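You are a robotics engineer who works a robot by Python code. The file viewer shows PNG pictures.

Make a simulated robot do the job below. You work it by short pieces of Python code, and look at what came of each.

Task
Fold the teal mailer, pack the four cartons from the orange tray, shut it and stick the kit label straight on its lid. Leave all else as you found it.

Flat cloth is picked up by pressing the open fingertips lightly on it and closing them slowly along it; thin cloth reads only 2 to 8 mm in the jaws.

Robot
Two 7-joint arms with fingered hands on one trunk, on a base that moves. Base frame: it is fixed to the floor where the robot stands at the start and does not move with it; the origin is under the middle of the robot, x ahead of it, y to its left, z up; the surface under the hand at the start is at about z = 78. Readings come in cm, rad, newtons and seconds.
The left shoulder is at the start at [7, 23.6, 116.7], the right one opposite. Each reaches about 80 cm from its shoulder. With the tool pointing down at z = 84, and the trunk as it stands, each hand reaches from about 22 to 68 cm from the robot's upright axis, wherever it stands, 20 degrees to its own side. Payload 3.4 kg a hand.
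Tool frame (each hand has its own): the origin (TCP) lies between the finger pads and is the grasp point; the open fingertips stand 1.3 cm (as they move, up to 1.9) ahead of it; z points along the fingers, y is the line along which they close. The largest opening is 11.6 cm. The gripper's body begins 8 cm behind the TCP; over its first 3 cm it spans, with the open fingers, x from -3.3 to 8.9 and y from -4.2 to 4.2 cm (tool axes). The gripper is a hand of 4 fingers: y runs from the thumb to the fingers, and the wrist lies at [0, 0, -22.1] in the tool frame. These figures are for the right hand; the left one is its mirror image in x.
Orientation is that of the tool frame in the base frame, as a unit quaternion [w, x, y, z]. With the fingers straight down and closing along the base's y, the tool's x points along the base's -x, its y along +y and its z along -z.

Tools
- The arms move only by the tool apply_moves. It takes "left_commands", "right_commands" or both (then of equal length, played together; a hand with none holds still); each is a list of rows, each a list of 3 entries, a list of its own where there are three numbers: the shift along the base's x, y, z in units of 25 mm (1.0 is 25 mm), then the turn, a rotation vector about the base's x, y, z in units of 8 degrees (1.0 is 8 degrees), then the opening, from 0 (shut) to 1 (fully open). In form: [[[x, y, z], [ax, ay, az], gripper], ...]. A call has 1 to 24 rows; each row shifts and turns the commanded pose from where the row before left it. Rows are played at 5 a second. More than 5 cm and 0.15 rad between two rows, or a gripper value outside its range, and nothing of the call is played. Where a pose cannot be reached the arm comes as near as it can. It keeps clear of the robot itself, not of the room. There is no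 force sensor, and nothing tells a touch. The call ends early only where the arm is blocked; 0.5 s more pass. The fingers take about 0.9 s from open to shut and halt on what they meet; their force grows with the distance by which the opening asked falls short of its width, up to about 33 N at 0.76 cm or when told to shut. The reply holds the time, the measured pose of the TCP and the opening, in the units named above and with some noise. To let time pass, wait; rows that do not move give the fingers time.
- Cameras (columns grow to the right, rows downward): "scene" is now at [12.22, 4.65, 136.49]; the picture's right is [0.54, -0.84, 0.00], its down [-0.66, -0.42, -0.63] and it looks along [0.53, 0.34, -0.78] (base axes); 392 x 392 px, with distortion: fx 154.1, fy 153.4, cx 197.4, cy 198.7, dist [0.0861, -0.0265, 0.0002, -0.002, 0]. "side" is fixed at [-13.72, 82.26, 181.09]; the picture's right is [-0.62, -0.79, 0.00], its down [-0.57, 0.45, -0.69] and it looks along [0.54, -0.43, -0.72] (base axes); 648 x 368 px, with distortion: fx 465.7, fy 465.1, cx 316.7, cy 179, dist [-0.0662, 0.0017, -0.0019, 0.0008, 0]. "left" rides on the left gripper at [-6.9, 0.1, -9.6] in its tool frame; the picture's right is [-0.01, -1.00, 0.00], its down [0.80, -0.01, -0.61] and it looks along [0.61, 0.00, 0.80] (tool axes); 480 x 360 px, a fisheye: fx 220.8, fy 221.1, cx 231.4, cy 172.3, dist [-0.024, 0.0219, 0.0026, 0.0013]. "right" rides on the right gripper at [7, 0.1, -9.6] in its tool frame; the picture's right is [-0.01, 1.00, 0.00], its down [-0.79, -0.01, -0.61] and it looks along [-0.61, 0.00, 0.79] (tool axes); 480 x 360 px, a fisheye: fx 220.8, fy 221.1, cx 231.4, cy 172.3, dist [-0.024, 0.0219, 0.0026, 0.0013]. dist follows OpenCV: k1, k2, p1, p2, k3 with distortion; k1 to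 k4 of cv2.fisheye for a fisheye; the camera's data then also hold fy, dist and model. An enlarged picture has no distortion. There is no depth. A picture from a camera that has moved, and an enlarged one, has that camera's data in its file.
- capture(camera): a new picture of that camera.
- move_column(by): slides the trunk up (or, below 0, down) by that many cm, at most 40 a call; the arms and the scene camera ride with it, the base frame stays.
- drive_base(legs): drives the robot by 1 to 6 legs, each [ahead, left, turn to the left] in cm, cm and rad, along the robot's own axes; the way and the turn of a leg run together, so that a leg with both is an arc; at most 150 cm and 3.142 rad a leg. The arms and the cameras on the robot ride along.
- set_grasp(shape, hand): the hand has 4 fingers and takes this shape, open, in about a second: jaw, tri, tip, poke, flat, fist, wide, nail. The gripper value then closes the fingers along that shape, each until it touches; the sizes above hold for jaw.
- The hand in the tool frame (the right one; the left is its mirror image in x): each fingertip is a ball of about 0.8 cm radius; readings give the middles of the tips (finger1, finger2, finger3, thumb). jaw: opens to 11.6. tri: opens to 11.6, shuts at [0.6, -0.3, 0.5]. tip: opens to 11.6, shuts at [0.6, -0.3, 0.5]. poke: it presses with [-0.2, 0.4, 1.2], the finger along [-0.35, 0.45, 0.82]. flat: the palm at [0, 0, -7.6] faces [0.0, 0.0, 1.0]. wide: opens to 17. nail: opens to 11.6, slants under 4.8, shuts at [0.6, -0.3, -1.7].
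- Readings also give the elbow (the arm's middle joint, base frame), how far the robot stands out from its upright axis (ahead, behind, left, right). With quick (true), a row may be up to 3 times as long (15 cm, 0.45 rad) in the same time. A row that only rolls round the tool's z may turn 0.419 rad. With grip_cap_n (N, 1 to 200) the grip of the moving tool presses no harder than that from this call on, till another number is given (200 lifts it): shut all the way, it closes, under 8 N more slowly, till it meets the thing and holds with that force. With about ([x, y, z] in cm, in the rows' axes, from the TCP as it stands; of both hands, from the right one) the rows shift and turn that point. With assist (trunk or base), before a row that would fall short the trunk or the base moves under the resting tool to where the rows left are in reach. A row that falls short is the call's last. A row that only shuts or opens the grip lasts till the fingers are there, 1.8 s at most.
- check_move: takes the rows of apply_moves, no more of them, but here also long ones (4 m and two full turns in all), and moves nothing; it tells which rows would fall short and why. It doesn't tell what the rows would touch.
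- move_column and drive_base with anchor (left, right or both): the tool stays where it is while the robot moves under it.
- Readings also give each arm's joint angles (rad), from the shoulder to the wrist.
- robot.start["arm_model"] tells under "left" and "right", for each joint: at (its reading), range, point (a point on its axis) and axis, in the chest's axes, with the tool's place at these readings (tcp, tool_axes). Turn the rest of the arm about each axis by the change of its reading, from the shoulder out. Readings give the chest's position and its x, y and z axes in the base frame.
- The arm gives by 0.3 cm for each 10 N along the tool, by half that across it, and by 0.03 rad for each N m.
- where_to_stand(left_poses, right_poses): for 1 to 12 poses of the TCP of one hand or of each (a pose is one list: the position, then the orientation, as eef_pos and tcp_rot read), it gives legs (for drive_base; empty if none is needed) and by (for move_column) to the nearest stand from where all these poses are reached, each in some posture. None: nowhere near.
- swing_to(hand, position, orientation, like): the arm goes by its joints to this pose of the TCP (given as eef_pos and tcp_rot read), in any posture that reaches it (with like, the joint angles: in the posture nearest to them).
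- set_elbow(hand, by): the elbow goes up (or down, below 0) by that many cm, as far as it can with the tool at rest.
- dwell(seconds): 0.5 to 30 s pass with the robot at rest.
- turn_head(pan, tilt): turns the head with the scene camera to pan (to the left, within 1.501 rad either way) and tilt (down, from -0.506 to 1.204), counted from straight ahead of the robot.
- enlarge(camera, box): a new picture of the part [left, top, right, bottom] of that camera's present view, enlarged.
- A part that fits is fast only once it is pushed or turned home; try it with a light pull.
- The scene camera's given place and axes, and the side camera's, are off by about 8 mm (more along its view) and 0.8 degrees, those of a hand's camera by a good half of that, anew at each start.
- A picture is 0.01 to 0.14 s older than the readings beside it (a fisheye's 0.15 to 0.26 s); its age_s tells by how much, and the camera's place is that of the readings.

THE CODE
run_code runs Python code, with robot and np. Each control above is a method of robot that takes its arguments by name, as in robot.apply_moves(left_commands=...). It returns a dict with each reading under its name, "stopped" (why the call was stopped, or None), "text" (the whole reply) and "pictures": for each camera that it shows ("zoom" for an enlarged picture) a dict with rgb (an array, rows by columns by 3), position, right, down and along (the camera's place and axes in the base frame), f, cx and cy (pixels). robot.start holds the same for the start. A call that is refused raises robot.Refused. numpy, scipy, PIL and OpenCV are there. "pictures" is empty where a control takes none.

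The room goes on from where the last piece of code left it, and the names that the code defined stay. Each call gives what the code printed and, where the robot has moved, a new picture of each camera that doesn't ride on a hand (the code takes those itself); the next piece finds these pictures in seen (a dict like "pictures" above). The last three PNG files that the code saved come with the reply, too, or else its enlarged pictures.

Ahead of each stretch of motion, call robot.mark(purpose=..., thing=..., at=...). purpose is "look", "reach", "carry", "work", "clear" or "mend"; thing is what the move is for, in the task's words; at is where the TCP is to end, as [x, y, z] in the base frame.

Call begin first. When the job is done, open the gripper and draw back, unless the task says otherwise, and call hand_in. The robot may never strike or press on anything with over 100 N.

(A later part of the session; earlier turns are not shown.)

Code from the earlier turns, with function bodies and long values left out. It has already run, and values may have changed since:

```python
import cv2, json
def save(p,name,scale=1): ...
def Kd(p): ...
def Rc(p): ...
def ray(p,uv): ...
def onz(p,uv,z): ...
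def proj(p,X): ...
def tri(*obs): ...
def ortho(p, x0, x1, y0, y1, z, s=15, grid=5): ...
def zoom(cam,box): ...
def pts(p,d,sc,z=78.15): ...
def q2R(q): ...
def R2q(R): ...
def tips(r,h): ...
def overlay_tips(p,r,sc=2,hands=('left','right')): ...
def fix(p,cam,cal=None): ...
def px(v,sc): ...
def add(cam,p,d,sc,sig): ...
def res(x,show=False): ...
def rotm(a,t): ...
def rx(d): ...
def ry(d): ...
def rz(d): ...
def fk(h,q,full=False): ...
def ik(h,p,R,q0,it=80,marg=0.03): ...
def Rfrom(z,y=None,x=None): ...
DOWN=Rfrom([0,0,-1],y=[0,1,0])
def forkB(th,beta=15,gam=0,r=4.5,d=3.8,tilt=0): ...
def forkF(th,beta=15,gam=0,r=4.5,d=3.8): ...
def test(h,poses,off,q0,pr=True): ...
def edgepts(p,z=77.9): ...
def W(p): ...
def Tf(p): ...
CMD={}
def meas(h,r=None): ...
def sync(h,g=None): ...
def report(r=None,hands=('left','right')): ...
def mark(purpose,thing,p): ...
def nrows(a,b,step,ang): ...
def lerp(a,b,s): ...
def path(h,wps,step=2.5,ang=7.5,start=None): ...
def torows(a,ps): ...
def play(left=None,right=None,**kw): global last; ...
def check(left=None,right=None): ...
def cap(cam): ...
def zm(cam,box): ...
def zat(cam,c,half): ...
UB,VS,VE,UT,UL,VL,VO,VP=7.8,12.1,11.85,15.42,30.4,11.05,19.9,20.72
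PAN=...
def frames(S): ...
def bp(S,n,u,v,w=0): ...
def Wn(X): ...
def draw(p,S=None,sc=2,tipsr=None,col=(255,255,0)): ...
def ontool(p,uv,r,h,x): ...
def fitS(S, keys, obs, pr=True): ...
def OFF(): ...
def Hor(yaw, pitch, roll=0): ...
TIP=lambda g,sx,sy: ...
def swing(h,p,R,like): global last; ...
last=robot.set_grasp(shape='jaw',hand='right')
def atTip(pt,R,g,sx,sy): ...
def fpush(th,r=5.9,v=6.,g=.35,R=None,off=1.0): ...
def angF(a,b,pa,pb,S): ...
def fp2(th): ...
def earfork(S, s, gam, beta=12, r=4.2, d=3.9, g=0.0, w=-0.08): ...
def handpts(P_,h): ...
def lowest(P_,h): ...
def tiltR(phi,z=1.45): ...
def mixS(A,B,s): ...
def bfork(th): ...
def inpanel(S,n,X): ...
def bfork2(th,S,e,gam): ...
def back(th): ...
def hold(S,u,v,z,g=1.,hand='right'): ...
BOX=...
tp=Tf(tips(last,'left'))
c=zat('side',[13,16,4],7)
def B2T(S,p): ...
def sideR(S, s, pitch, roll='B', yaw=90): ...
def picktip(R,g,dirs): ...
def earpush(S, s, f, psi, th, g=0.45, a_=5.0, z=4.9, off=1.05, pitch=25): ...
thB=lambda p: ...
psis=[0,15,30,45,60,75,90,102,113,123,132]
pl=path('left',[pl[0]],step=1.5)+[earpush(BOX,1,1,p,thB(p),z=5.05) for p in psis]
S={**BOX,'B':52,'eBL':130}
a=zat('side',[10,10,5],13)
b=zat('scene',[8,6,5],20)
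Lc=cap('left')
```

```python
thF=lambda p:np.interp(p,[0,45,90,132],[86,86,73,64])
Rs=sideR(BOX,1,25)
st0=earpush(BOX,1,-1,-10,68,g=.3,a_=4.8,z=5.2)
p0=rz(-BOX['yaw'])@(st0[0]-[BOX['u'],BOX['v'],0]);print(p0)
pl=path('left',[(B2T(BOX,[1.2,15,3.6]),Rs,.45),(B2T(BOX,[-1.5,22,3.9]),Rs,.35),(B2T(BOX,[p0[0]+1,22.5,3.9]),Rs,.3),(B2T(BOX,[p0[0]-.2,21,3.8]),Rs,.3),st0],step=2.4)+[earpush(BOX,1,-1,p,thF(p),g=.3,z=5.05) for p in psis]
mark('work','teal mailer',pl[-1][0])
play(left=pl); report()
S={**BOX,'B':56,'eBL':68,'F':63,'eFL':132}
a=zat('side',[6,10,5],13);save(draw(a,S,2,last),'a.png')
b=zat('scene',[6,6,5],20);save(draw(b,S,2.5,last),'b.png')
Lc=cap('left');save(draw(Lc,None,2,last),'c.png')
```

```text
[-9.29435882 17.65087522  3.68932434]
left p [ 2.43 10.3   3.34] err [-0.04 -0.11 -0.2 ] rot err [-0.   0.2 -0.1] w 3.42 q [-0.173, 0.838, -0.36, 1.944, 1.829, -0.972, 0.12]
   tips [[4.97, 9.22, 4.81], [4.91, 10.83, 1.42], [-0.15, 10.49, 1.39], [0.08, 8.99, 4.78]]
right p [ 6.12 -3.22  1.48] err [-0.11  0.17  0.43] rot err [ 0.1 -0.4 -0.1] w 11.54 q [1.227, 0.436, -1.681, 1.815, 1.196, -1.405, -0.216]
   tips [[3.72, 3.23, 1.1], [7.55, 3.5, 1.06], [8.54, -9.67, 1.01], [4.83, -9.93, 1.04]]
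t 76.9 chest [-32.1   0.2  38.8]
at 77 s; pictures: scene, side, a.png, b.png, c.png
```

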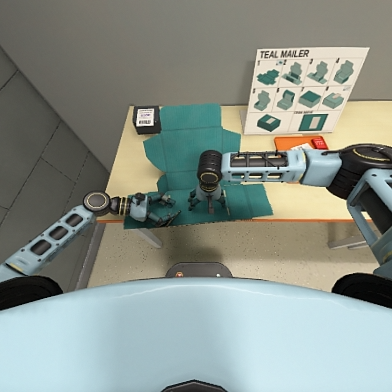

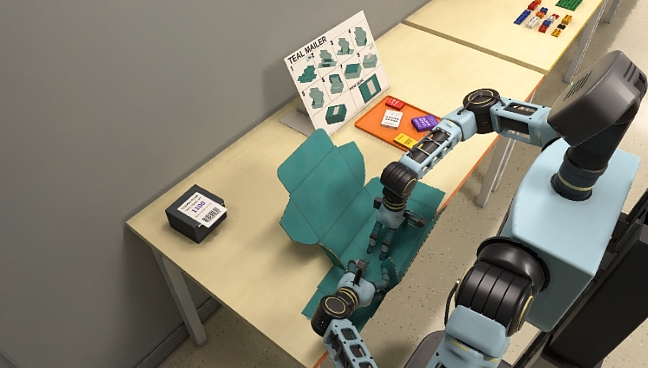

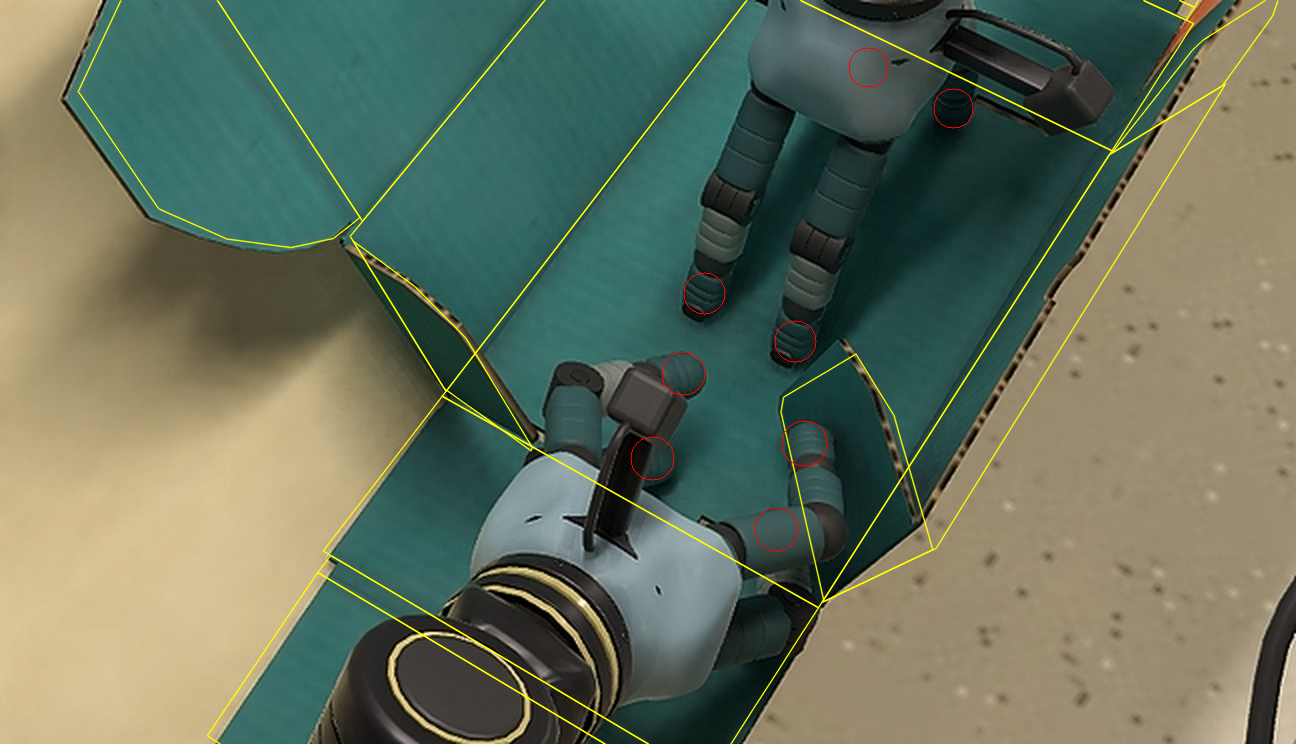

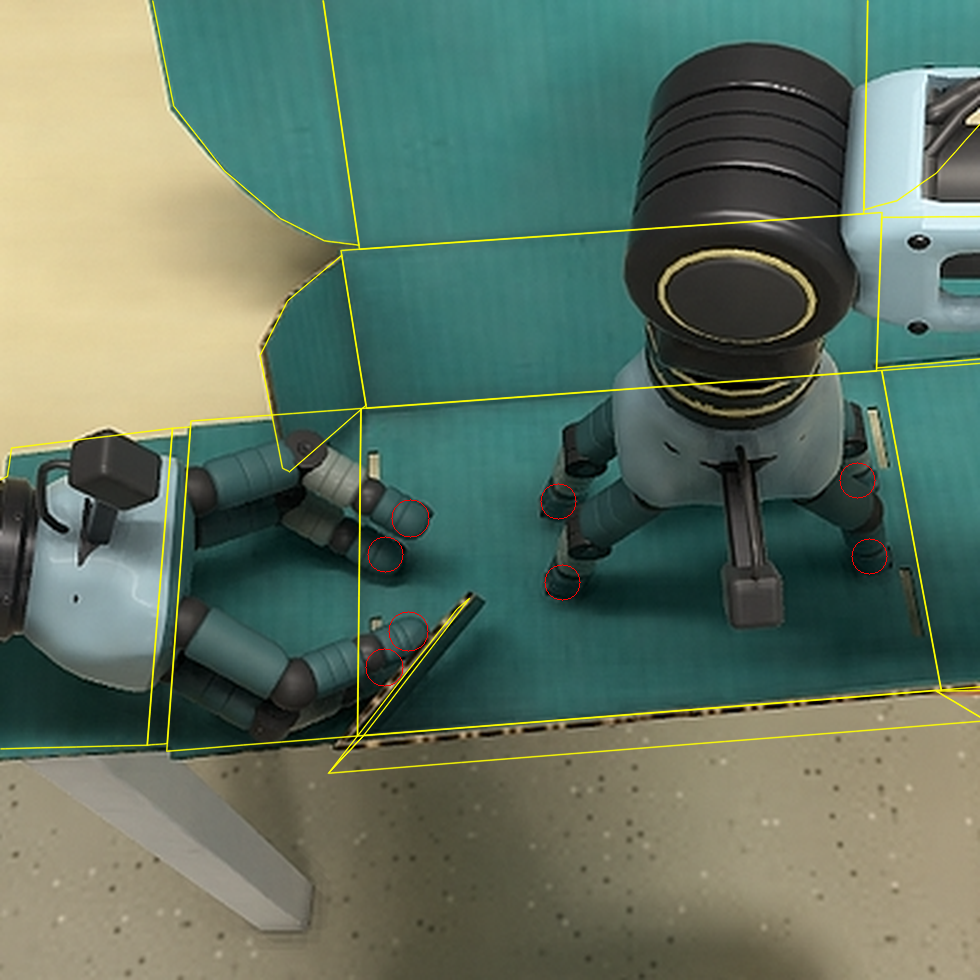

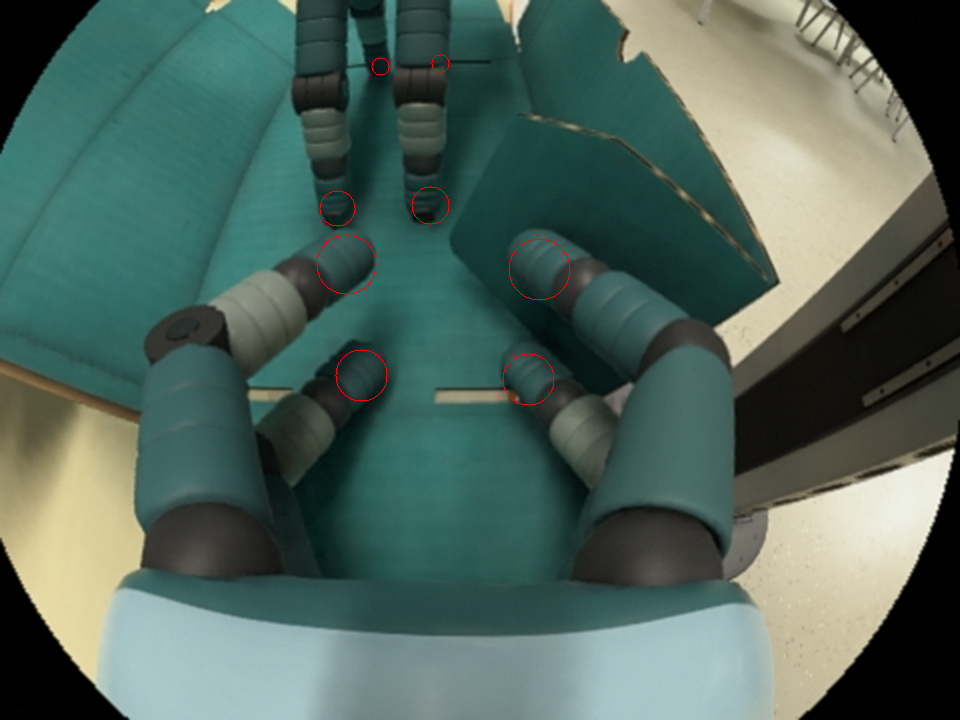

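```python
BOX.update(B=54.5,eBL=68,F=71,eFL=68,lid=-2.5)
def sidepush(S,s,al,r=14.3,u=-5.9,g=.35,off=1.1,yaw=None,pitch=None):
    n='L' if s>0 else 'R'
    yaw=np.interp(al,[0,90],[55,72]) if yaw is None else yaw; pitch=np.interp(al,[30,90],[0,12]) if pitch is None else pitch
    R=sideR(S,s,pitch,'A',yaw); t=picktip(R,g,[1,0,-1])
    return [bp({**S,'o'+n:al,'s'+n:0,'i'+n:0},'o'+n,u,s*(VS+r),-off)-R@t,R,g]
P0=sidepush(BOX,1,-2.5);print(P0[0].round(1),P0[1].round(2))
mid=lerp([0,Rs,0],[0,P0[1],0],.55)[1]
pl=path('left',[(B2T(BOX,[-2.8,17,4.5]),Rs,.3),(B2T(BOX,[-4.5,22.5,7.]),lerp([0,Rs,0],[0,P0[1],0],.2)[1],.3),(P0[0]+[-3.5,1.5,5.5],lerp([0,Rs,0],[0,P0[1],0],.75)[1],.35),(P0[0]+[-3.5,1.2,0],P0[1],.35),P0],step=2.6,ang=8)
n1=len(pl)
pl+=[sidepush(BOX,1,al) for al in np.linspace(4,91,13)]
q=last['left_joint angles']
for P_ in pl[:n1]+pl[n1::3]:
    q,e1,e2=ik('left',P_[0]+OFF(),P_[1],q);X,r_=handpts(P_,'left');m=(X[:,0]+r_>-3.4)&(X[:,1]<38)
    print(P_[0].round(1),q.round(2),round(e1,1),'low over blank',round(float((X[m,2]-r_[m]).min()),1) if m.any() else None)
check(left=pl)
```

```text
[-3.7 25.1  1.4] [[ 0.77  0.    0.63]
 [ 0.63  0.   -0.77]
 [ 0.    1.    0.  ]]
[ 2.3 12.6  3.9] [-0.22  0.86 -0.28  1.93  1.88 -1.02  0.07] 0.0 low over blank 1.0
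[ 2.1 14.7  4.2] [-0.27  0.88 -0.2   1.92  1.92 -1.07  0.04] 0.0 low over blank 1.3
[ 1.9 16.8  4.5] [-0.32  0.88 -0.11  1.9   1.95 -1.13  0.  ] 0.0 low over blank 1.7
[ 1.2 18.6  5.3] [-0.46  0.87  0.03  1.96  1.95 -1.13 -0.1 ] 0.0 low over blank 2.2
[ 0.5 20.4  6.2] [-0.58  0.82  0.18  2.01  1.94 -1.16 -0.19] 0.0 low over blank 2.9
[-0.2 22.2  7. ] [-0.65  0.71  0.32  2.04  1.9  -1.23 -0.29] 0.0 low over blank 3.5
[-1.2 22.8  7. ] [-0.68  0.55  0.41  2.08  1.82 -1.31 -0.41] 0.0 low over blank 3.2
[-2.2 23.5  7. ] [-0.69  0.38  0.49  2.1   1.75 -1.4  -0.54] 0.0 low over blank 3.0
[-3.2 24.1  6.9] [-0.7   0.24  0.57  2.11  1.72 -1.47 -0.7 ] 0.0 low over blank 2.9
[-4.2 24.7  6.9] [-0.7   0.13  0.63  2.11  1.72 -1.52 -0.86] 0.0 low over blank 6.7
[-5.2 25.3  6.9] [-0.72  0.06  0.67  2.1   1.75 -1.55 -1.02] 0.0 low over blank 7.1
[-6.2 26.   6.9] [-0.74  0.01  0.71  2.08  1.8  -1.57 -1.19] 0.0 low over blank 7.5
[-7.2 26.6  6.9] [-0.75 -0.02  0.74  2.04  1.85 -1.59 -1.36] 0.0 low over blank None
[-7.2 26.5  5. ] [-0.74 -0.03  0.71  1.94  1.89 -1.57 -1.57] 0.0 low over blank None
[-7.2 26.4  3.2] [-0.72 -0.01  0.66  1.82  1.94 -1.56 -1.78] 0.0 low over blank None
[-7.2 26.3  1.4] [-0.7   0.03  0.61  1.69  2.02 -1.56 -2.  ] 0.0 low over blank None
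[-5.4 25.7  1.4] [-0.67  0.03  0.58  1.7   2.   -1.52 -1.98] 0.0 low over blank -2.4
[-3.7 25.1  1.4] [-0.64  0.04  0.55  1.7   1.98 -1.48 -1.96] 0.0 low over blank -2.4
[-3.7 25.2  3. ] [-0.66  0.05  0.57  1.76  1.99 -1.49 -1.92] 0.0 low over blank -0.7
[-3.7 24.4  8.3] [-0.69  0.05  0.6   1.95  1.99 -1.51 -1.75] 0.0 low over blank 2.7
[-3.4 21.5 12.9] [-0.71  0.02  0.6   2.19  1.9  -1.51 -1.55] 0.0 low over blank 7.6
[-3.  17.1 16.1] [-0.71  0.04  0.52  2.38  1.77 -1.47 -1.38] 0.0 low over blank 11.2
[-2.6 11.8 17.4] [-0.71  0.16  0.33  2.48  1.62 -1.32 -1.23] 0.8 low over blank 12.9
every row is in reach
left fingertips at the last pose, as now bent (base frame): [[21.9, 30.8, 97.6], [25.0, 33.0, 97.6], [24.4, 33.9, 92.7], [21.4, 31.7, 92.7]]
at 77 s; pictures: scene, side
```

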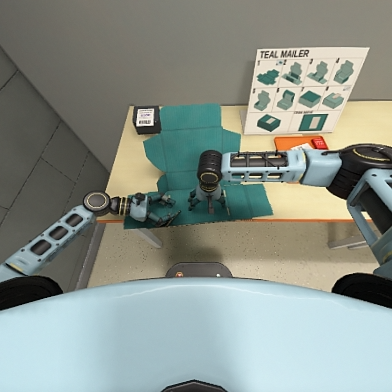

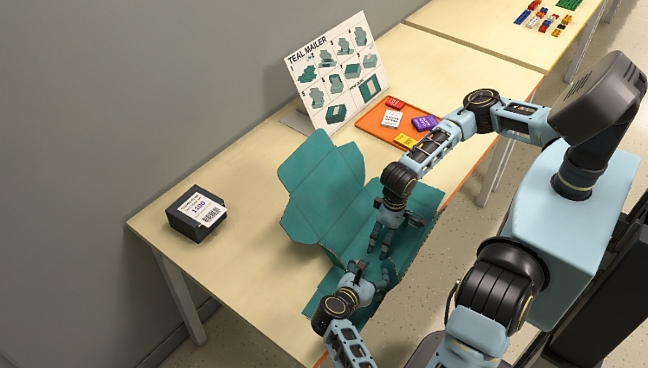

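```python
mark('reach','teal mailer',P0[0])
play(left=pl[:n1]); report(hands=['left'])
b=zat('scene',[4,14,3],20);save(draw(b,BOX,2.5,last),'b.png')
Lc=cap('left');save(draw(Lc,BOX,2,last),'c.png')
```

```text
left p [-3.76 24.99  1.13] err [-0.08 -0.11 -0.23] rot err [-0.1  0.1  0. ] w 4.01 q [-0.695, 0.133, 0.469, 1.7, 2.089, -1.395, -2.016]
   tips [[-4.89, 23.4, 3.97], [-1.99, 25.77, 3.92], [-1.95, 25.88, -1.63], [-4.95, 23.4, -1.68]]
t 81.1 chest [-32.3   0.1  38.9]
at 81 s; pictures: scene, side, b.png, c.png
```

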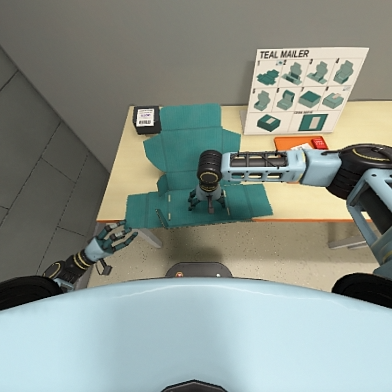

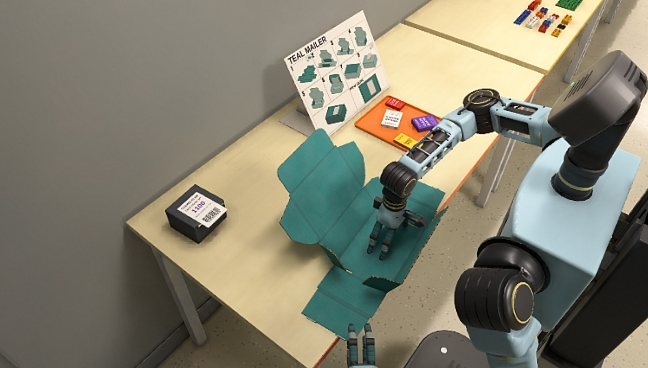

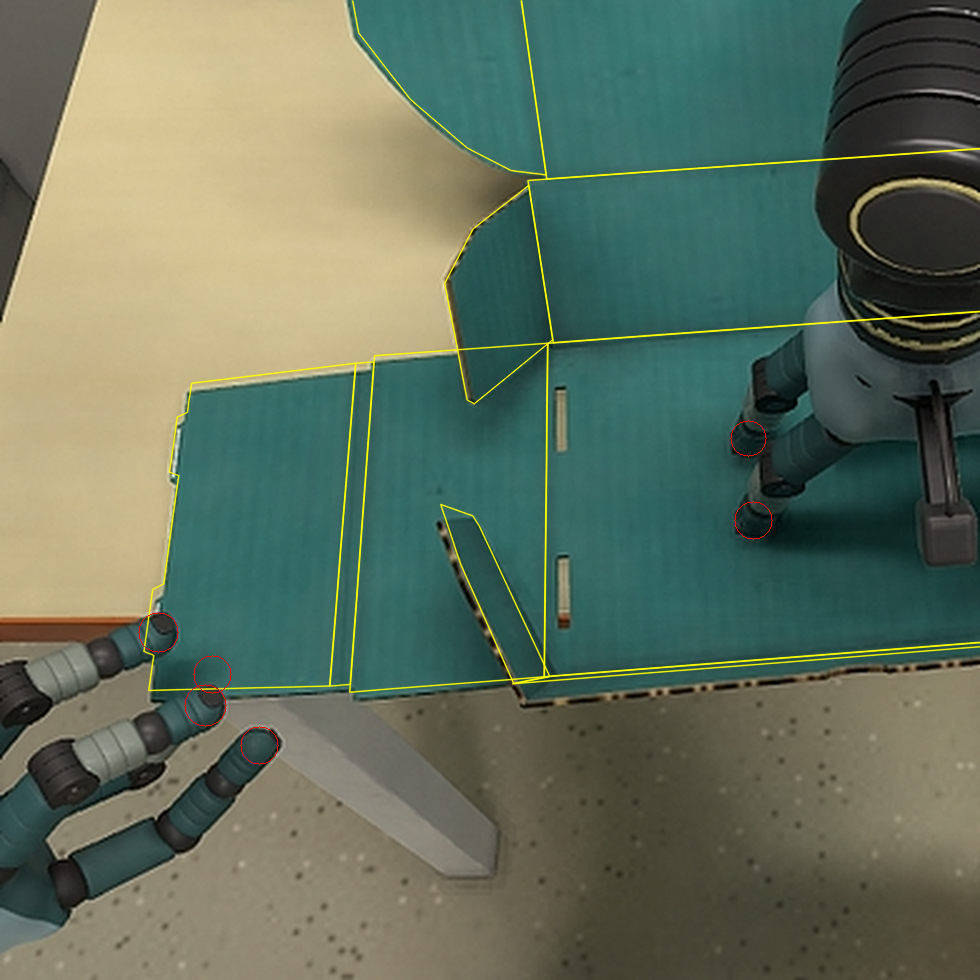

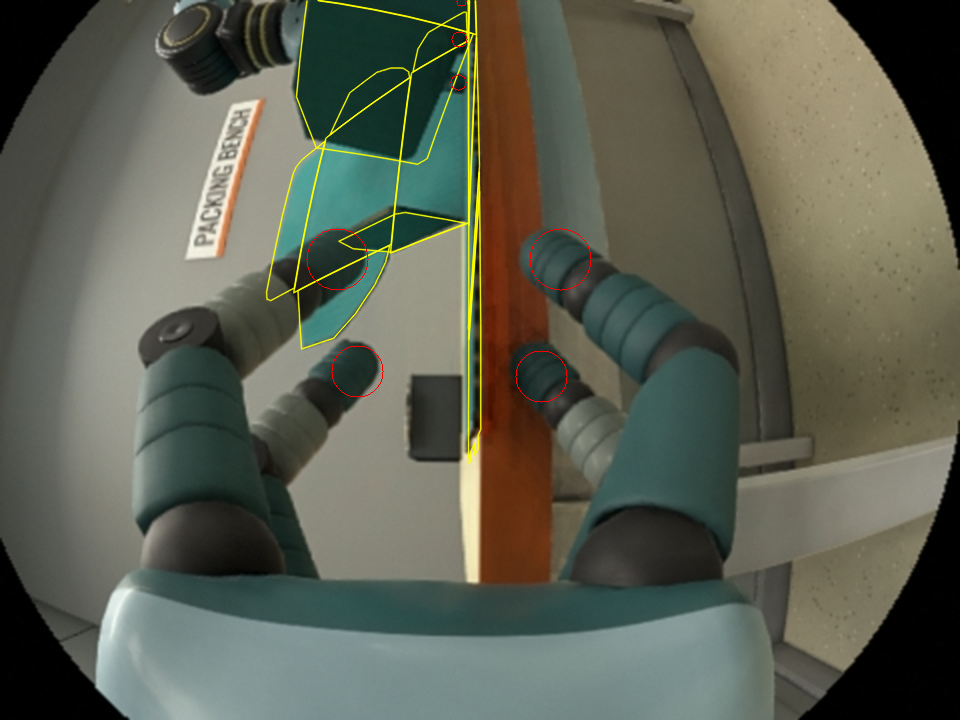

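```python
CMD['left'][0]=meas('left')[0]
BOX.update(F=66,u=5.85)
sp=lambda al:sidepush(BOX,1,al,u=np.interp(al,[5,40],[-5.8,-4.5]),yaw=np.interp(al,[0,80],[55,88]),pitch=0)
pl=[sp(al) for al in np.linspace(3,91,13)]
mark('work','teal mailer',pl[-1][0])
play(left=pl); report()
S={**BOX,'oL':90,'eBL':90,'eFL':90}
a=zat('side',[6,10,7],15);save(draw(a,S,2,last),'a.png')
b=zat('scene',[6,8,5],20);save(draw(b,S,2.5,last),'b.png')
Lc=cap('left');save(draw(Lc,None,2,last),'c.png')
```

```text
left p [-1.6  13.07 17.59] err [-0.05  0.11  0.19] rot err [ 0.2 -0.2 -0.3] w 3.96 q [-0.503, 0.457, 0.218, 2.171, 2.053, -1.375, -1.445]
   tips [[-3.44, 12.34, 20.42], [0.3, 12.73, 20.38], [0.42, 12.82, 14.84], [-3.45, 12.4, 14.77]]
right p [ 6.11 -3.21  1.49] err [-0.12  0.18  0.44] rot err [ 0.1 -0.4  0. ] w 11.5 q [1.225, 0.435, -1.681, 1.812, 1.196, -1.401, -0.22]
   tips [[3.72, 3.22, 1.03], [7.53, 3.5, 1.07], [8.55, -9.67, 1.02], [4.72, -9.98, 1.05]]
t 84.3 chest [-32.3   0.1  38.9]
at 84 s; pictures: scene, side, a.png, b.png, c.png
```

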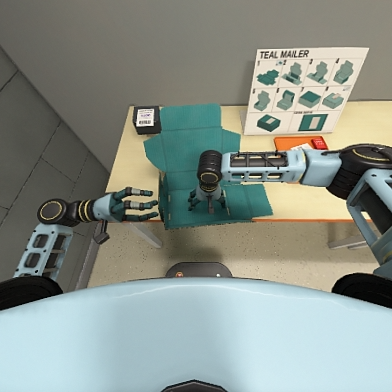

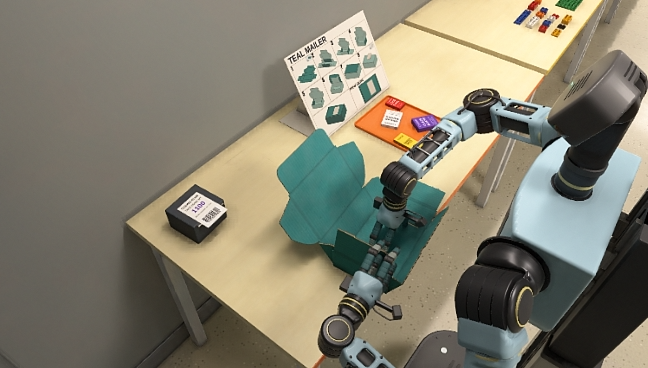

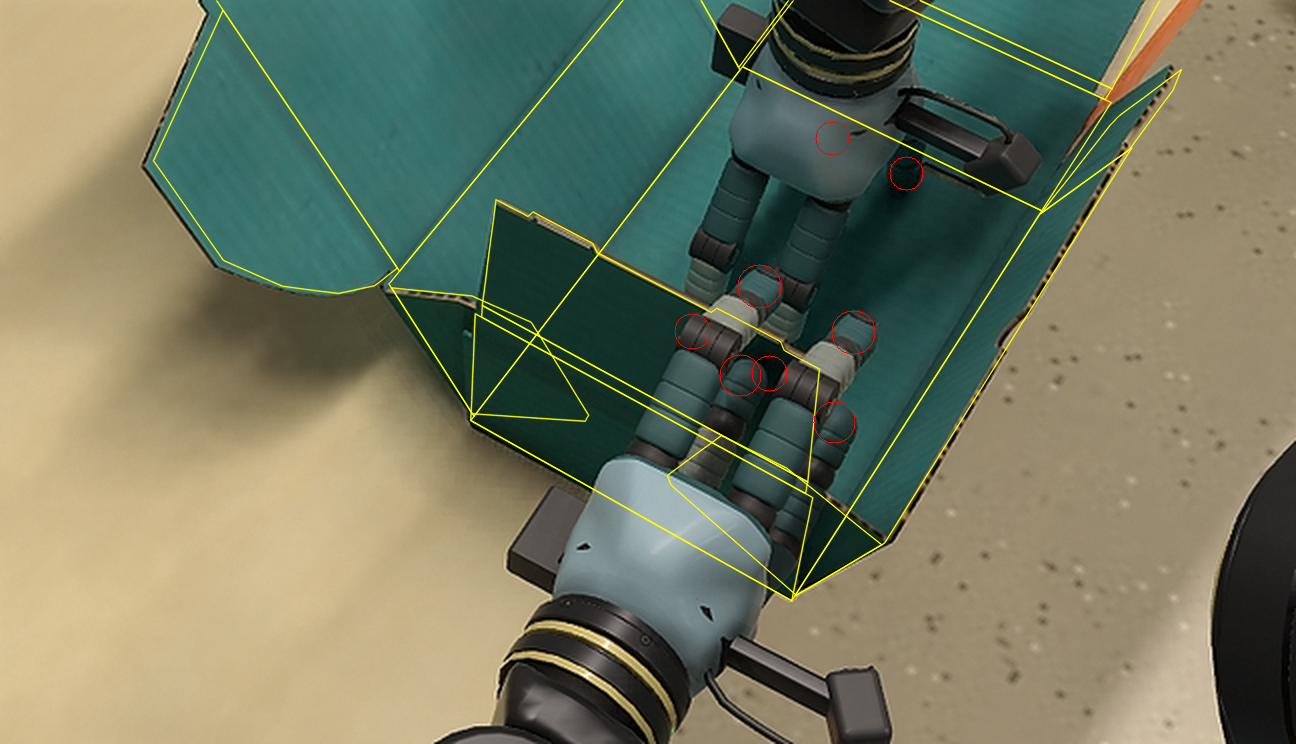

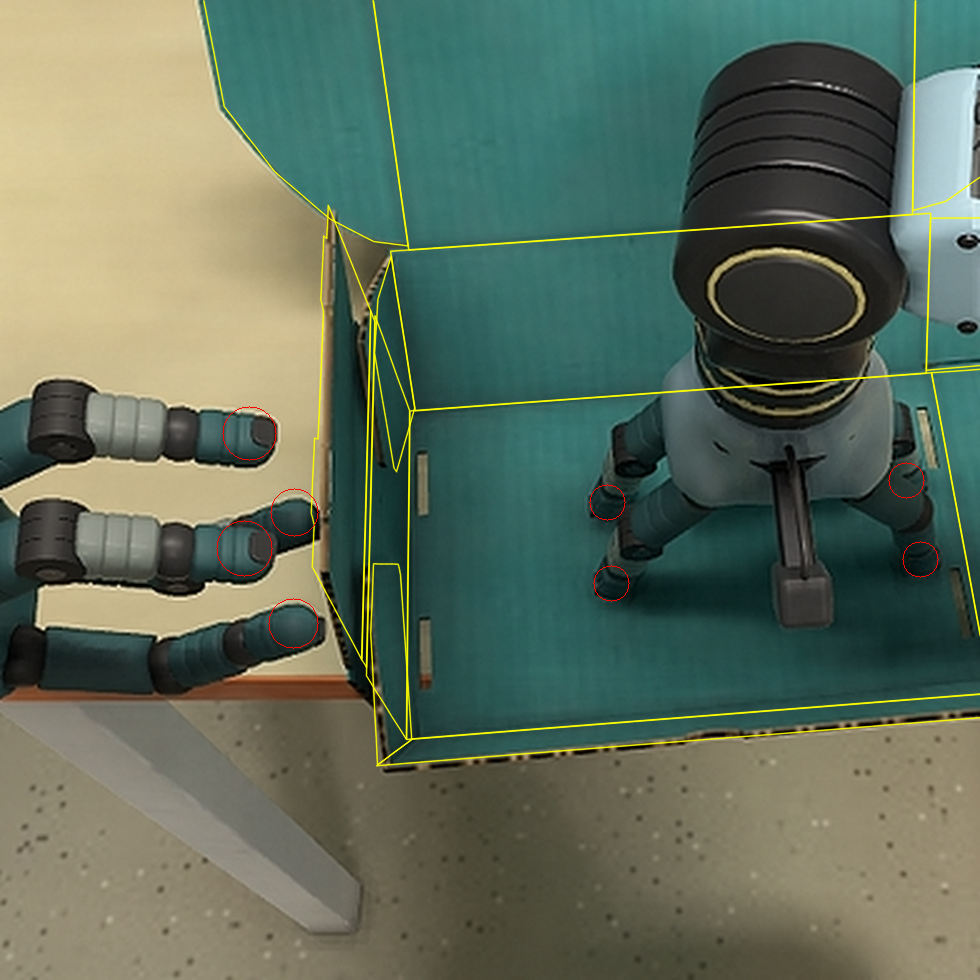

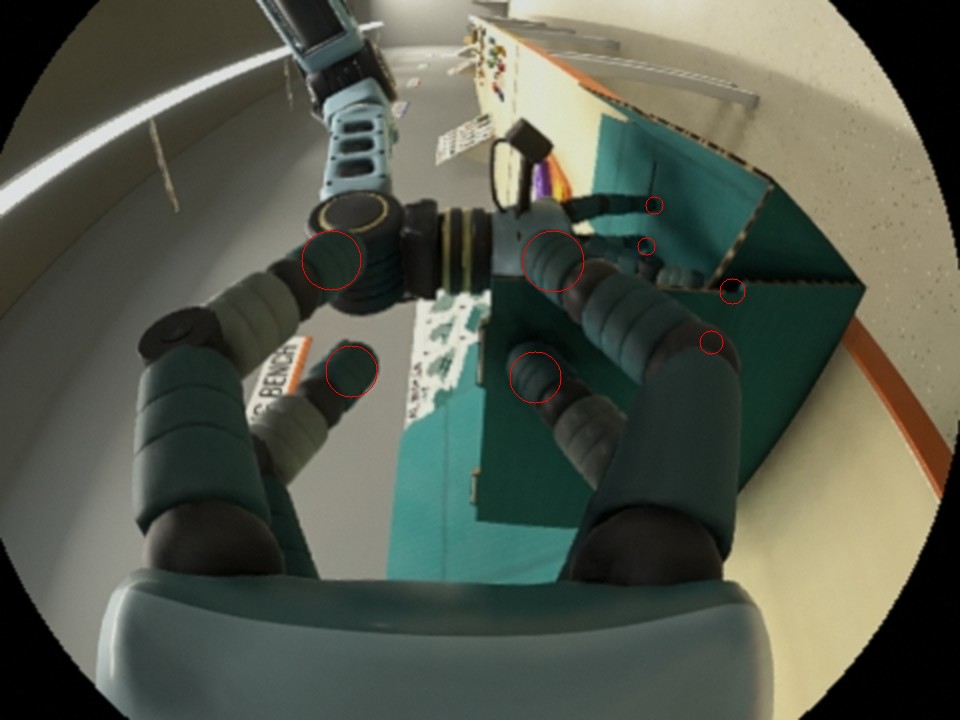

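```python
mark('clear','teal mailer',[3,22,18])
sp2=lambda al,r:sidepush(BOX,1,al,r=r,u=-4.5,yaw=88,pitch=0)
pl=[sp2(al,r) for al,r in [(83,14.3),(74,14.4),(65,14.7),(57,15.2),(50,16),(45,17),(43,18.3)]]
e=pl[-1]; print(e[0])
pl+=path('left',[([3,22,17.5],sideR(BOX,1,48,'A'),.7)],start=e,step=2.5,ang=8)
play(left=pl)
St=dict(BOX,u=4.2,yaw=-1.0,v=.2)
mark('work','teal mailer',hold(St,-5.6,-3.5,2.1)[0])
pr=path('right',[hold(BOX,-.5,-3.5,2.2),hold(BOX,-4.6,-3.5,2.2)],step=2.1)
pr+=path('right',[hold(St,-5.6,-3.5,2.2)+[4]],start=pr[-1],step=1)
play(right=pr); report()
S={**St,'oL':36}
a=zat('side',[6,0,5],22);save(draw(a,S,2,last),'a.png')
b=zat('scene',[6,0,5],28);save(draw(b,S,2.5,last),'b.png')
```

```text
[-2.55682983 26.20827388 14.75608092]
left p [ 3.06 22.09 17.58] err [0.06 0.09 0.08] rot err [0.  0.2 0.1] w 8.12 q [-0.265, 1.138, 0.281, 2.243, 1.831, -1.395, -0.96]
   tips [[1.46, 18.03, 20.4], [5.36, 18.38, 20.39], [4.68, 25.52, 13.99], [0.95, 25.23, 13.94]]
right p [-1.42 -3.27  2.31] err [ 0.04 -0.07  0.11] rot err [-0.1 -0.2  0.1] w 11.58 q [1.196, 0.473, -1.723, 2.084, 1.115, -1.466, 0.106]
   tips [[-3.22, 3.35, 1.84], [0.58, 3.3, 1.78], [0.42, -9.92, 1.85], [-3.3, -9.91, 1.79]]
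t 90.3 chest [-32.1   0.2  38.8]
at 90 s; pictures: scene, side, a.png, b.png
```

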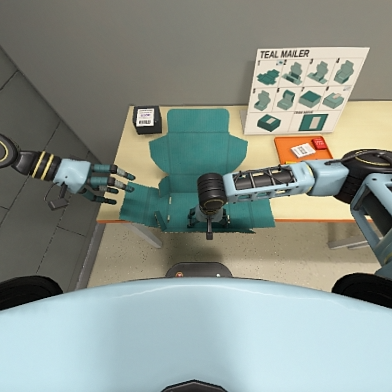

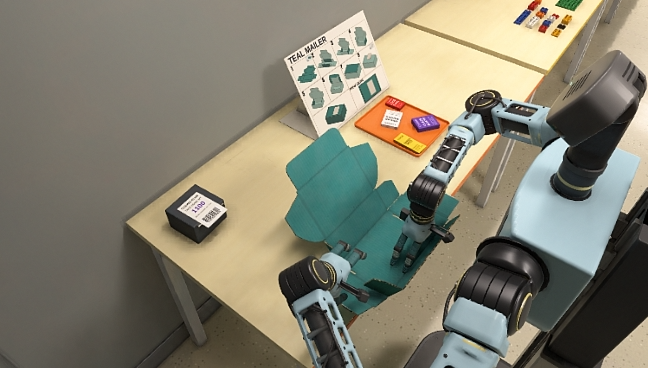

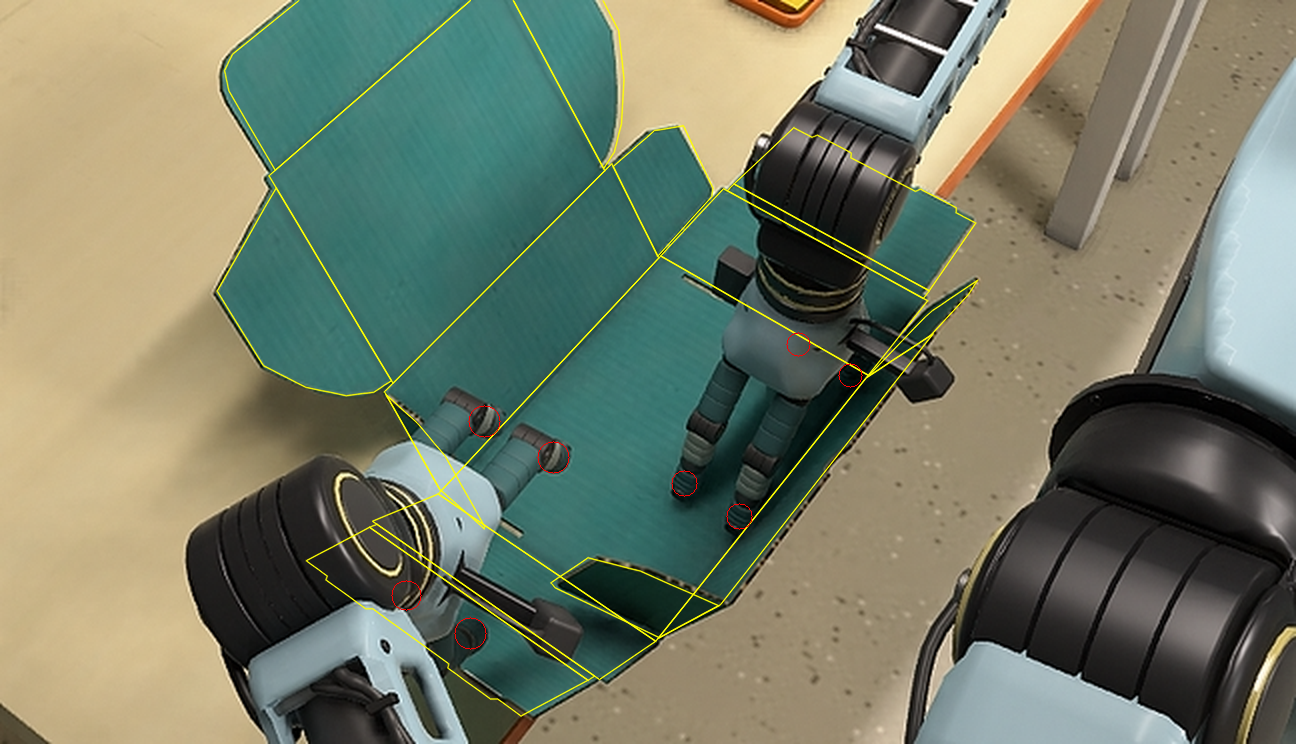

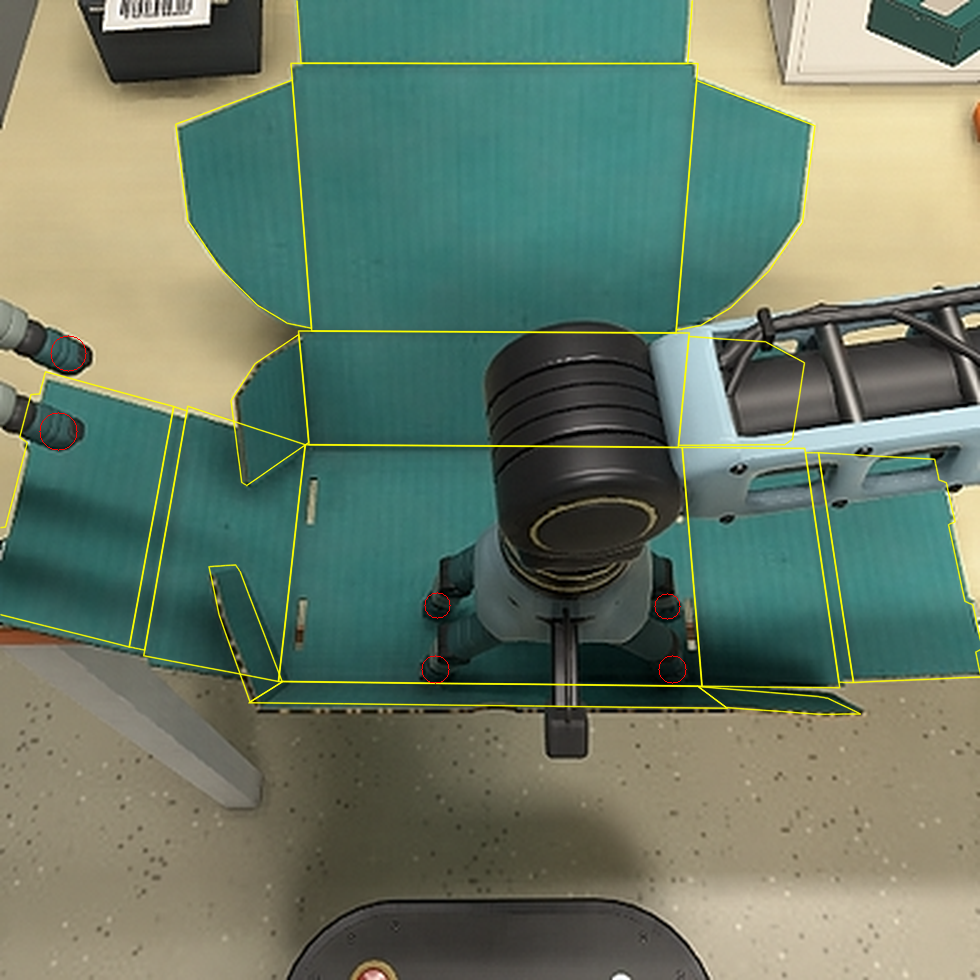

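```python
BOX=dict(St,oL=33,F=65,B=54,eFL=70,eFR=-2,eBR=0,u=4.15)
CMD['left'][0]=meas('left')[0];CMD['right'][0]=meas('right')[0]
Rs=sideR(BOX,-1,25)
st0=earpush(BOX,-1,1,-6,53,a_=4.8,z=5.2)
p0=rz(-BOX['yaw'])@(st0[0]-[BOX['u'],BOX['v'],0]);print(p0)
def Rmix(A,B,s): return lerp([0,A,0],[0,B,0],s)[1]
pr=path('right',[([1.5,-9,6.5],Rmix(DOWN,Rs,.08),.9),([5,-19,9],Rmix(DOWN,Rs,.5),.6),(B2T(BOX,[p0[0]-.5,-23.5,5.5]),Rs,.45),(B2T(BOX,[p0[0]+.2,-21.5,3.9]),Rs,.45),st0],step=2.8,ang=8)
pl=[CMD['left']]*2+path('left',[([4,13,14],sideR(BOX,1,75,'A'),1.),hold(BOX,0,4.5,6.5,1.,'left'),hold(BOX,0,3.5,2.6,1.,'left'),hold(BOX,0,3.5,1.05,1.,'left')+[2]],step=2.2,ang=7)
print(len(pr),len(pl))
for h,pp in (('right',pr),('left',pl)):
    q=last[h+'_joint angles']
    for P_ in pp[::2]+pp[-1:]:
        q,e1,e2=ik(h,P_[0]+OFF(),P_[1],q);print(h,P_[0].round(1),q.round(2),round(e1,1),lowest(P_,h))
check(left=pl,right=pr)
```

```text
[ 10.09355271 -17.7700788    3.68932434]
19 17
right [-0.4 -5.2  3.7] [ 1.22  0.56 -1.69  2.11  1.19 -1.44  0.06] 0.0 2.11
right [ 1.5 -9.   6.5] [ 1.27  0.75 -1.62  2.15  1.32 -1.42 -0.05] 0.0 4.56
right [  2.7 -12.3   7.3] [ 1.22  0.94 -1.53  2.11  1.51 -1.33 -0.12] 0.0 4.66
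right [  3.8 -15.7   8.2] [ 1.15  1.09 -1.44  2.03  1.71 -1.27 -0.21] 0.0 5.04
right [  5. -19.   9.] [ 1.07  1.2  -1.37  1.92  1.93 -1.25 -0.29] 0.0 5.67
right [  7.4 -20.3   8. ] [ 0.97  1.19 -1.3   1.73  2.11 -1.22 -0.33] 0.0 4.59
right [  9.8 -21.6   7. ] [ 0.79  1.14 -1.14  1.56  2.24 -1.23 -0.32] 0.0 3.71
right [ 12.1 -22.8   6. ] [ 0.53  1.04 -0.83  1.39  2.26 -1.29 -0.24] 0.0 2.98
right [ 14.1 -21.5   3.9] [ 0.45  0.88 -0.68  1.27  2.19 -1.3  -0.18] 0.0 1.07
right [ 13.9 -17.7   3.7] [ 0.4   0.82 -0.64  1.35  2.1  -1.25 -0.1 ] 0.0 0.86
right [ 13.9 -17.7   3.7] [ 0.38  0.8  -0.58  1.35  2.06 -1.27 -0.09] 0.0 0.86
left [ 3.1 22.1 17.6] [-0.27  1.15  0.28  2.23  1.84 -1.38 -0.98] 0.0 13.06
left [ 3.2 20.3 16.9] [-0.08  1.29  0.02  2.27  1.81 -1.28 -0.89] 0.0 12.45
left [ 3.6 16.6 15.4] [ 0.47  1.13 -0.52  2.3   1.54 -1.46 -0.63] 0.0 11.5
left [ 4. 13. 14.] [ 0.89  0.96 -0.98  2.26  1.4  -1.57 -0.43] 0.0 10.91
left [ 4.1 10.2 11.5] [ 1.07  0.84 -1.25  2.2   1.32 -1.54 -0.3 ] 0.0 8.96
left [4.2 7.5 9. ] [ 1.18  0.69 -1.44  2.11  1.27 -1.53 -0.2 ] 0.0 7.03
left [4.2 4.7 6.5] [ 1.26  0.52 -1.59  1.98  1.25 -1.52 -0.11] 0.0 5.1
left [4.2 3.7 2.6] [ 1.21  0.46 -1.66  1.9   1.18 -1.45 -0.11] 0.0 1.2
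left [4.2 3.7 1. ] [ 1.19  0.46 -1.68  1.87  1.16 -1.42 -0.12] 0.0 -0.35
left [4.2 3.7 1. ] [ 1.19  0.46 -1.68  1.87  1.16 -1.41 -0.12] 0.0 -0.35
every row is in reach
left fingertips at the last pose, as now bent (base frame): [[30.6, 21.5, 78.5], [34.3, 22.3, 78.5], [32.2, 31.7, 78.5], [28.5, 31.0, 78.5]]
right fingertips at the last pose, as now bent (base frame): [[52.2, 10.8, 83.1], [52.5, 9.3, 79.6], [39.7, 6.3, 79.6], [39.3, 7.9, 83.0]]
at 90 s; pictures: scene, side
```

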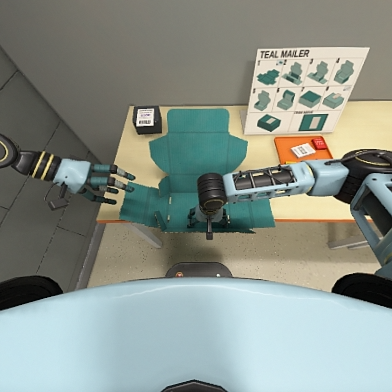

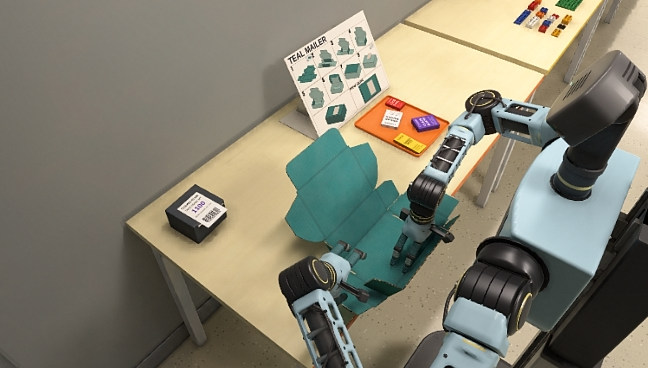

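```python
from matplotlib.path import Path as MPath
def handsph(P_,h,shape='jaw'):
    p,R,g=P_; sx=1 if h=='right' else -1; out=[]
    if shape=='jaw': w=.8+5.8*g; tz=.5; pip=(3.9+1.45*g,-4.2)
    else: w=.8+8.6*g; tz=.5-1.8*g; pip=(3.9+2.6*g,-4.2-1.35*g)
    for x in(1.9,-1.9):
        for y in(1,-1):
            A=np.array([x,y*w,tz]);B=np.array([x,y*pip[0],pip[1]]);Cc=np.array([x,y*2.4,-8.3])
            out+=[(A,.88,'tip')]+[(A+(B-A)*t,.92,'fin') for t in(.33,.66)]+[(B,1.15,'pip'),((B+Cc)/2,1.1,'prox'),(Cc*[1.05,1.15,1.08],1.35,'body'),(Cc*[1.05,1.15,1.35],1.35,'body')]
    out+=[([0,0,-9.6],2,'palm'),([sx*7.2,0,-9.7],1.8,'cam'),([sx*4.8,0,-11],1.,'stalk'),([-sx*4.6,0,-13.8],1.8,'box'),([0,0,-22.1],5.,'wrist'),([0,0,-15],3.5,'neck')]
    return np.array([p+R@np.array(o[0],float) for o in out]),np.array([o[1] for o in out]),[o[2] for o in out]
def polydist(X,poly):
    Pp=np.array(poly,float);ins=MPath(Pp).contains_points(X[:,:2]);d=np.full(len(X),1e9)
    for i in range(len(Pp)):
        a_,b_=Pp[i],Pp[(i+1)%len(Pp)];t=np.clip((X[:,:2]-a_)@(b_-a_)/((b_-a_)@(b_-a_)),0,1);d=np.minimum(d,np.linalg.norm(X[:,:2]-a_-t[:,None]*(b_-a_),axis=1))
    d[ins]=0;return np.hypot(d,X[:,2]+.1)
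def clear(P_,h,S,skip=(),shape='jaw'):
    X,r_,nm=handsph(P_,h,shape);F=frames(S);best=(99,'','')
    for n in PAN:
        if n in skip: continue
        d=polydist((X-F[n][1])@F[n][0],PAN[n][3])-r_-.1;k=d.argmin()
        if d[k]<best[0]:best=(round(float(d[k]),1),n,nm[k])
    return best
def hh(A,B):
    X,r1,n1=handsph(A,'left');Y,r2,n2=handsph(B,'right');D=np.linalg.norm(X[:,None]-Y[None],axis=2)-r1[:,None]-r2[None];i,j=np.unravel_index(D.argmin(),D.shape);return round(float(D.min()),1),n1[i],n2[j]
print([clear(P_,'right',BOX,('base','oR','sR','iR')) for P_ in pr])
print([clear(P_,'left',BOX,('base',)) for P_ in pl])
print([hh(A,B)[0] for A,B in zip(pl,pr)])
if min(clear(P_,'left',BOX,('base',))[0] for P_ in pl)>.3 and min(clear(P_,'right',BOX,('base','oR','sR','iR'))[0] for P_ in pr)>0:
    mark('reach','teal mailer',st0[0])
    play(left=pl,right=pr); report()
    a=zat('side',[6,-6,5],22);save(draw(a,BOX,2,last),'a.png')
    b=zat('scene',[6,0,5],28);save(draw(b,BOX,2.5,last),'b.png')
```

```text
Traceback (most recent call last):
  File "code54", line 1, in <module>
    from matplotlib.path import Path as MPath
ModuleNotFoundError: No module named 'matplotlib'
at 90 s; pictures: none, as the robot has not moved
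```

```python
def handsph(P_,h,shape='jaw'):
    p,R,g=P_; sx=1 if h=='right' else -1; out=[]
    if shape=='jaw': w=.8+5.8*g; tz=.5; pip=(3.9+1.45*g,-4.2)
    else: w=.8+8.6*g; tz=.5-1.8*g; pip=(3.9+2.6*g,-4.2-1.35*g)
    for x in(1.9,-1.9):
        for y in(1,-1):
            A=np.array([x,y*w,tz]);B=np.array([x,y*pip[0],pip[1]]);Cc=np.array([x,y*2.4,-8.3])
            out+=[(A,.88,'tip')]+[(A+(B-A)*t,.92,'fin') for t in(.33,.66)]+[(B,1.15,'pip'),((B+Cc)/2,1.1,'prox'),(Cc*[1.05,1.15,1.08],1.35,'body'),(Cc*[1.05,1.15,1.35],1.35,'body')]
    out+=[([0,0,-9.6],2,'palm'),([sx*7.2,0,-9.7],1.8,'cam'),([sx*4.8,0,-11],1.,'stalk'),([-sx*4.6,0,-13.8],1.8,'box'),([0,0,-22.1],5.,'wrist'),([0,0,-15],3.5,'neck')]
    return np.array([p+R@np.array(o[0],float) for o in out]),np.array([o[1] for o in out]),[o[2] for o in out]
def polydist(X,poly):
    Pp=np.array(poly,np.float32)
    d=np.array([max(0,-cv2.pointPolygonTest(Pp,(float(x[0]),float(x[1])),True)) for x in X])
    return np.hypot(d,X[:,2]+.1)
def clear(P_,h,S,skip=(),shape='jaw'):
    X,r_,nm=handsph(P_,h,shape);F=frames(S);best=(99,'','')
    for n in PAN:
        if n in skip: continue
        d=polydist((X-F[n][1])@F[n][0],PAN[n][3])-r_-.1;k=d.argmin()
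        if d[k]<best[0]:best=(round(float(d[k]),1),n,nm[k])
    return best
def hh(A,B):
    X,r1,n1=handsph(A,'left');Y,r2,n2=handsph(B,'right');D=np.linalg.norm(X[:,None]-Y[None],axis=2)-r1[:,None]-r2[None];i,j=np.unravel_index(D.argmin(),D.shape);return round(float(D.min()),1),n1[i],n2[j]
print([clear(P_,'right',BOX,('base','oR','sR','iR')) for P_ in pr])
print([clear(P_,'left',BOX,('base',)) for P_ in pl])
print([hh(A,B)[0] for A,B in zip(pl,pr)])
if min(clear(P_,'left',BOX,('base',))[0] for P_ in pl)>.3 and min(clear(P_,'right',BOX,('base','oR','sR','iR'))[0] for P_ in pr)>0:
    mark('reach','teal mailer',st0[0])
    play(left=pl,right=pr); report()
    a=zat('side',[6,-6,5],22);save(draw(a,BOX,2,last),'a.png')
    b=zat('scene',[6,0,5],28);save(draw(b,BOX,2.5,last),'b.png')
```

```text
[(1.4, 'eFR', 'tip'), (2.7, 'eFR', 'tip'), (4.1, 'eFR', 'tip'), (4.3, 'eFR', 'tip'), (4.6, 'eFR', 'tip'), (5.1, 'eFR', 'tip'), (5.7, 'eFR', 'tip'), (6.4, 'eFR', 'tip'), (6.1, 'eBR', 'tip'), (4.6, 'eBR', 'tip'), (3.2, 'eBR', 'tip'), (2.1, 'eBR', 'tip'), (1.6, 'eBR', 'tip'), (2.1, 'eBR', 'tip'), (2.5, 'eBR', 'tip'), (3.2, 'eBR', 'tip'), (1.8, 'eBR', 'tip'), (1.1, 'eBR', 'tip'), (0.6, 'eBR', 'tip')]
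[(4.0, 'iL', 'tip'), (4.0, 'iL', 'tip'), (3.8, 'iL', 'tip'), (3.8, 'iL', 'tip'), (4.2, 'iL', 'tip'), (4.6, 'iL', 'tip'), (5.0, 'iL', 'tip'), (3.6, 'eFL', 'tip'), (2.3, 'eFL', 'tip'), (1.2, 'eFL', 'tip'), (0.9, 'eFL', 'tip'), (1.4, 'eFL', 'tip'), (2.5, 'eFL', 'tip'), (2.7, 'eFL', 'tip'), (1.8, 'oL', 'tip'), (1.4, 'oL', 'tip'), (1.1, 'oL', 'tip')]
[18.5, 20.8, 19.4, 18.4, 17.7, 17.2, 16.3, 16.4, 16.8, 16.4, 16.4, 16.5, 16.8, 17.6, 17.9, 18.6, 16.7]
left p [4.2  3.29 1.5 ] err [-0.01 -0.41  0.45] rot err [-0.  -0.3  0. ] w 11.64 q [0.831, 0.426, -1.306, 1.892, 0.908, -1.691, -0.258]
   tips [[2.25, -3.2, 0.91], [6.0, -3.32, 1.04], [6.18, 9.86, 1.04], [2.46, 9.98, 0.97]]
right p [ 13.86 -17.69   3.66] err [-0.07  0.06 -0.03] rot err [ 0.1 -0.2  0.2] w 5.24 q [0.768, 0.995, -1.25, 1.356, 2.52, -1.059, -0.288]
   tips [[17.28, -16.62, 5.23], [17.27, -18.16, 1.85], [10.49, -18.07, 1.71], [10.44, -16.6, 5.16]]
t 95.3 chest [-32.1  -0.   38.7]
at 95 s; pictures: scene, side, a.png, b.png
```

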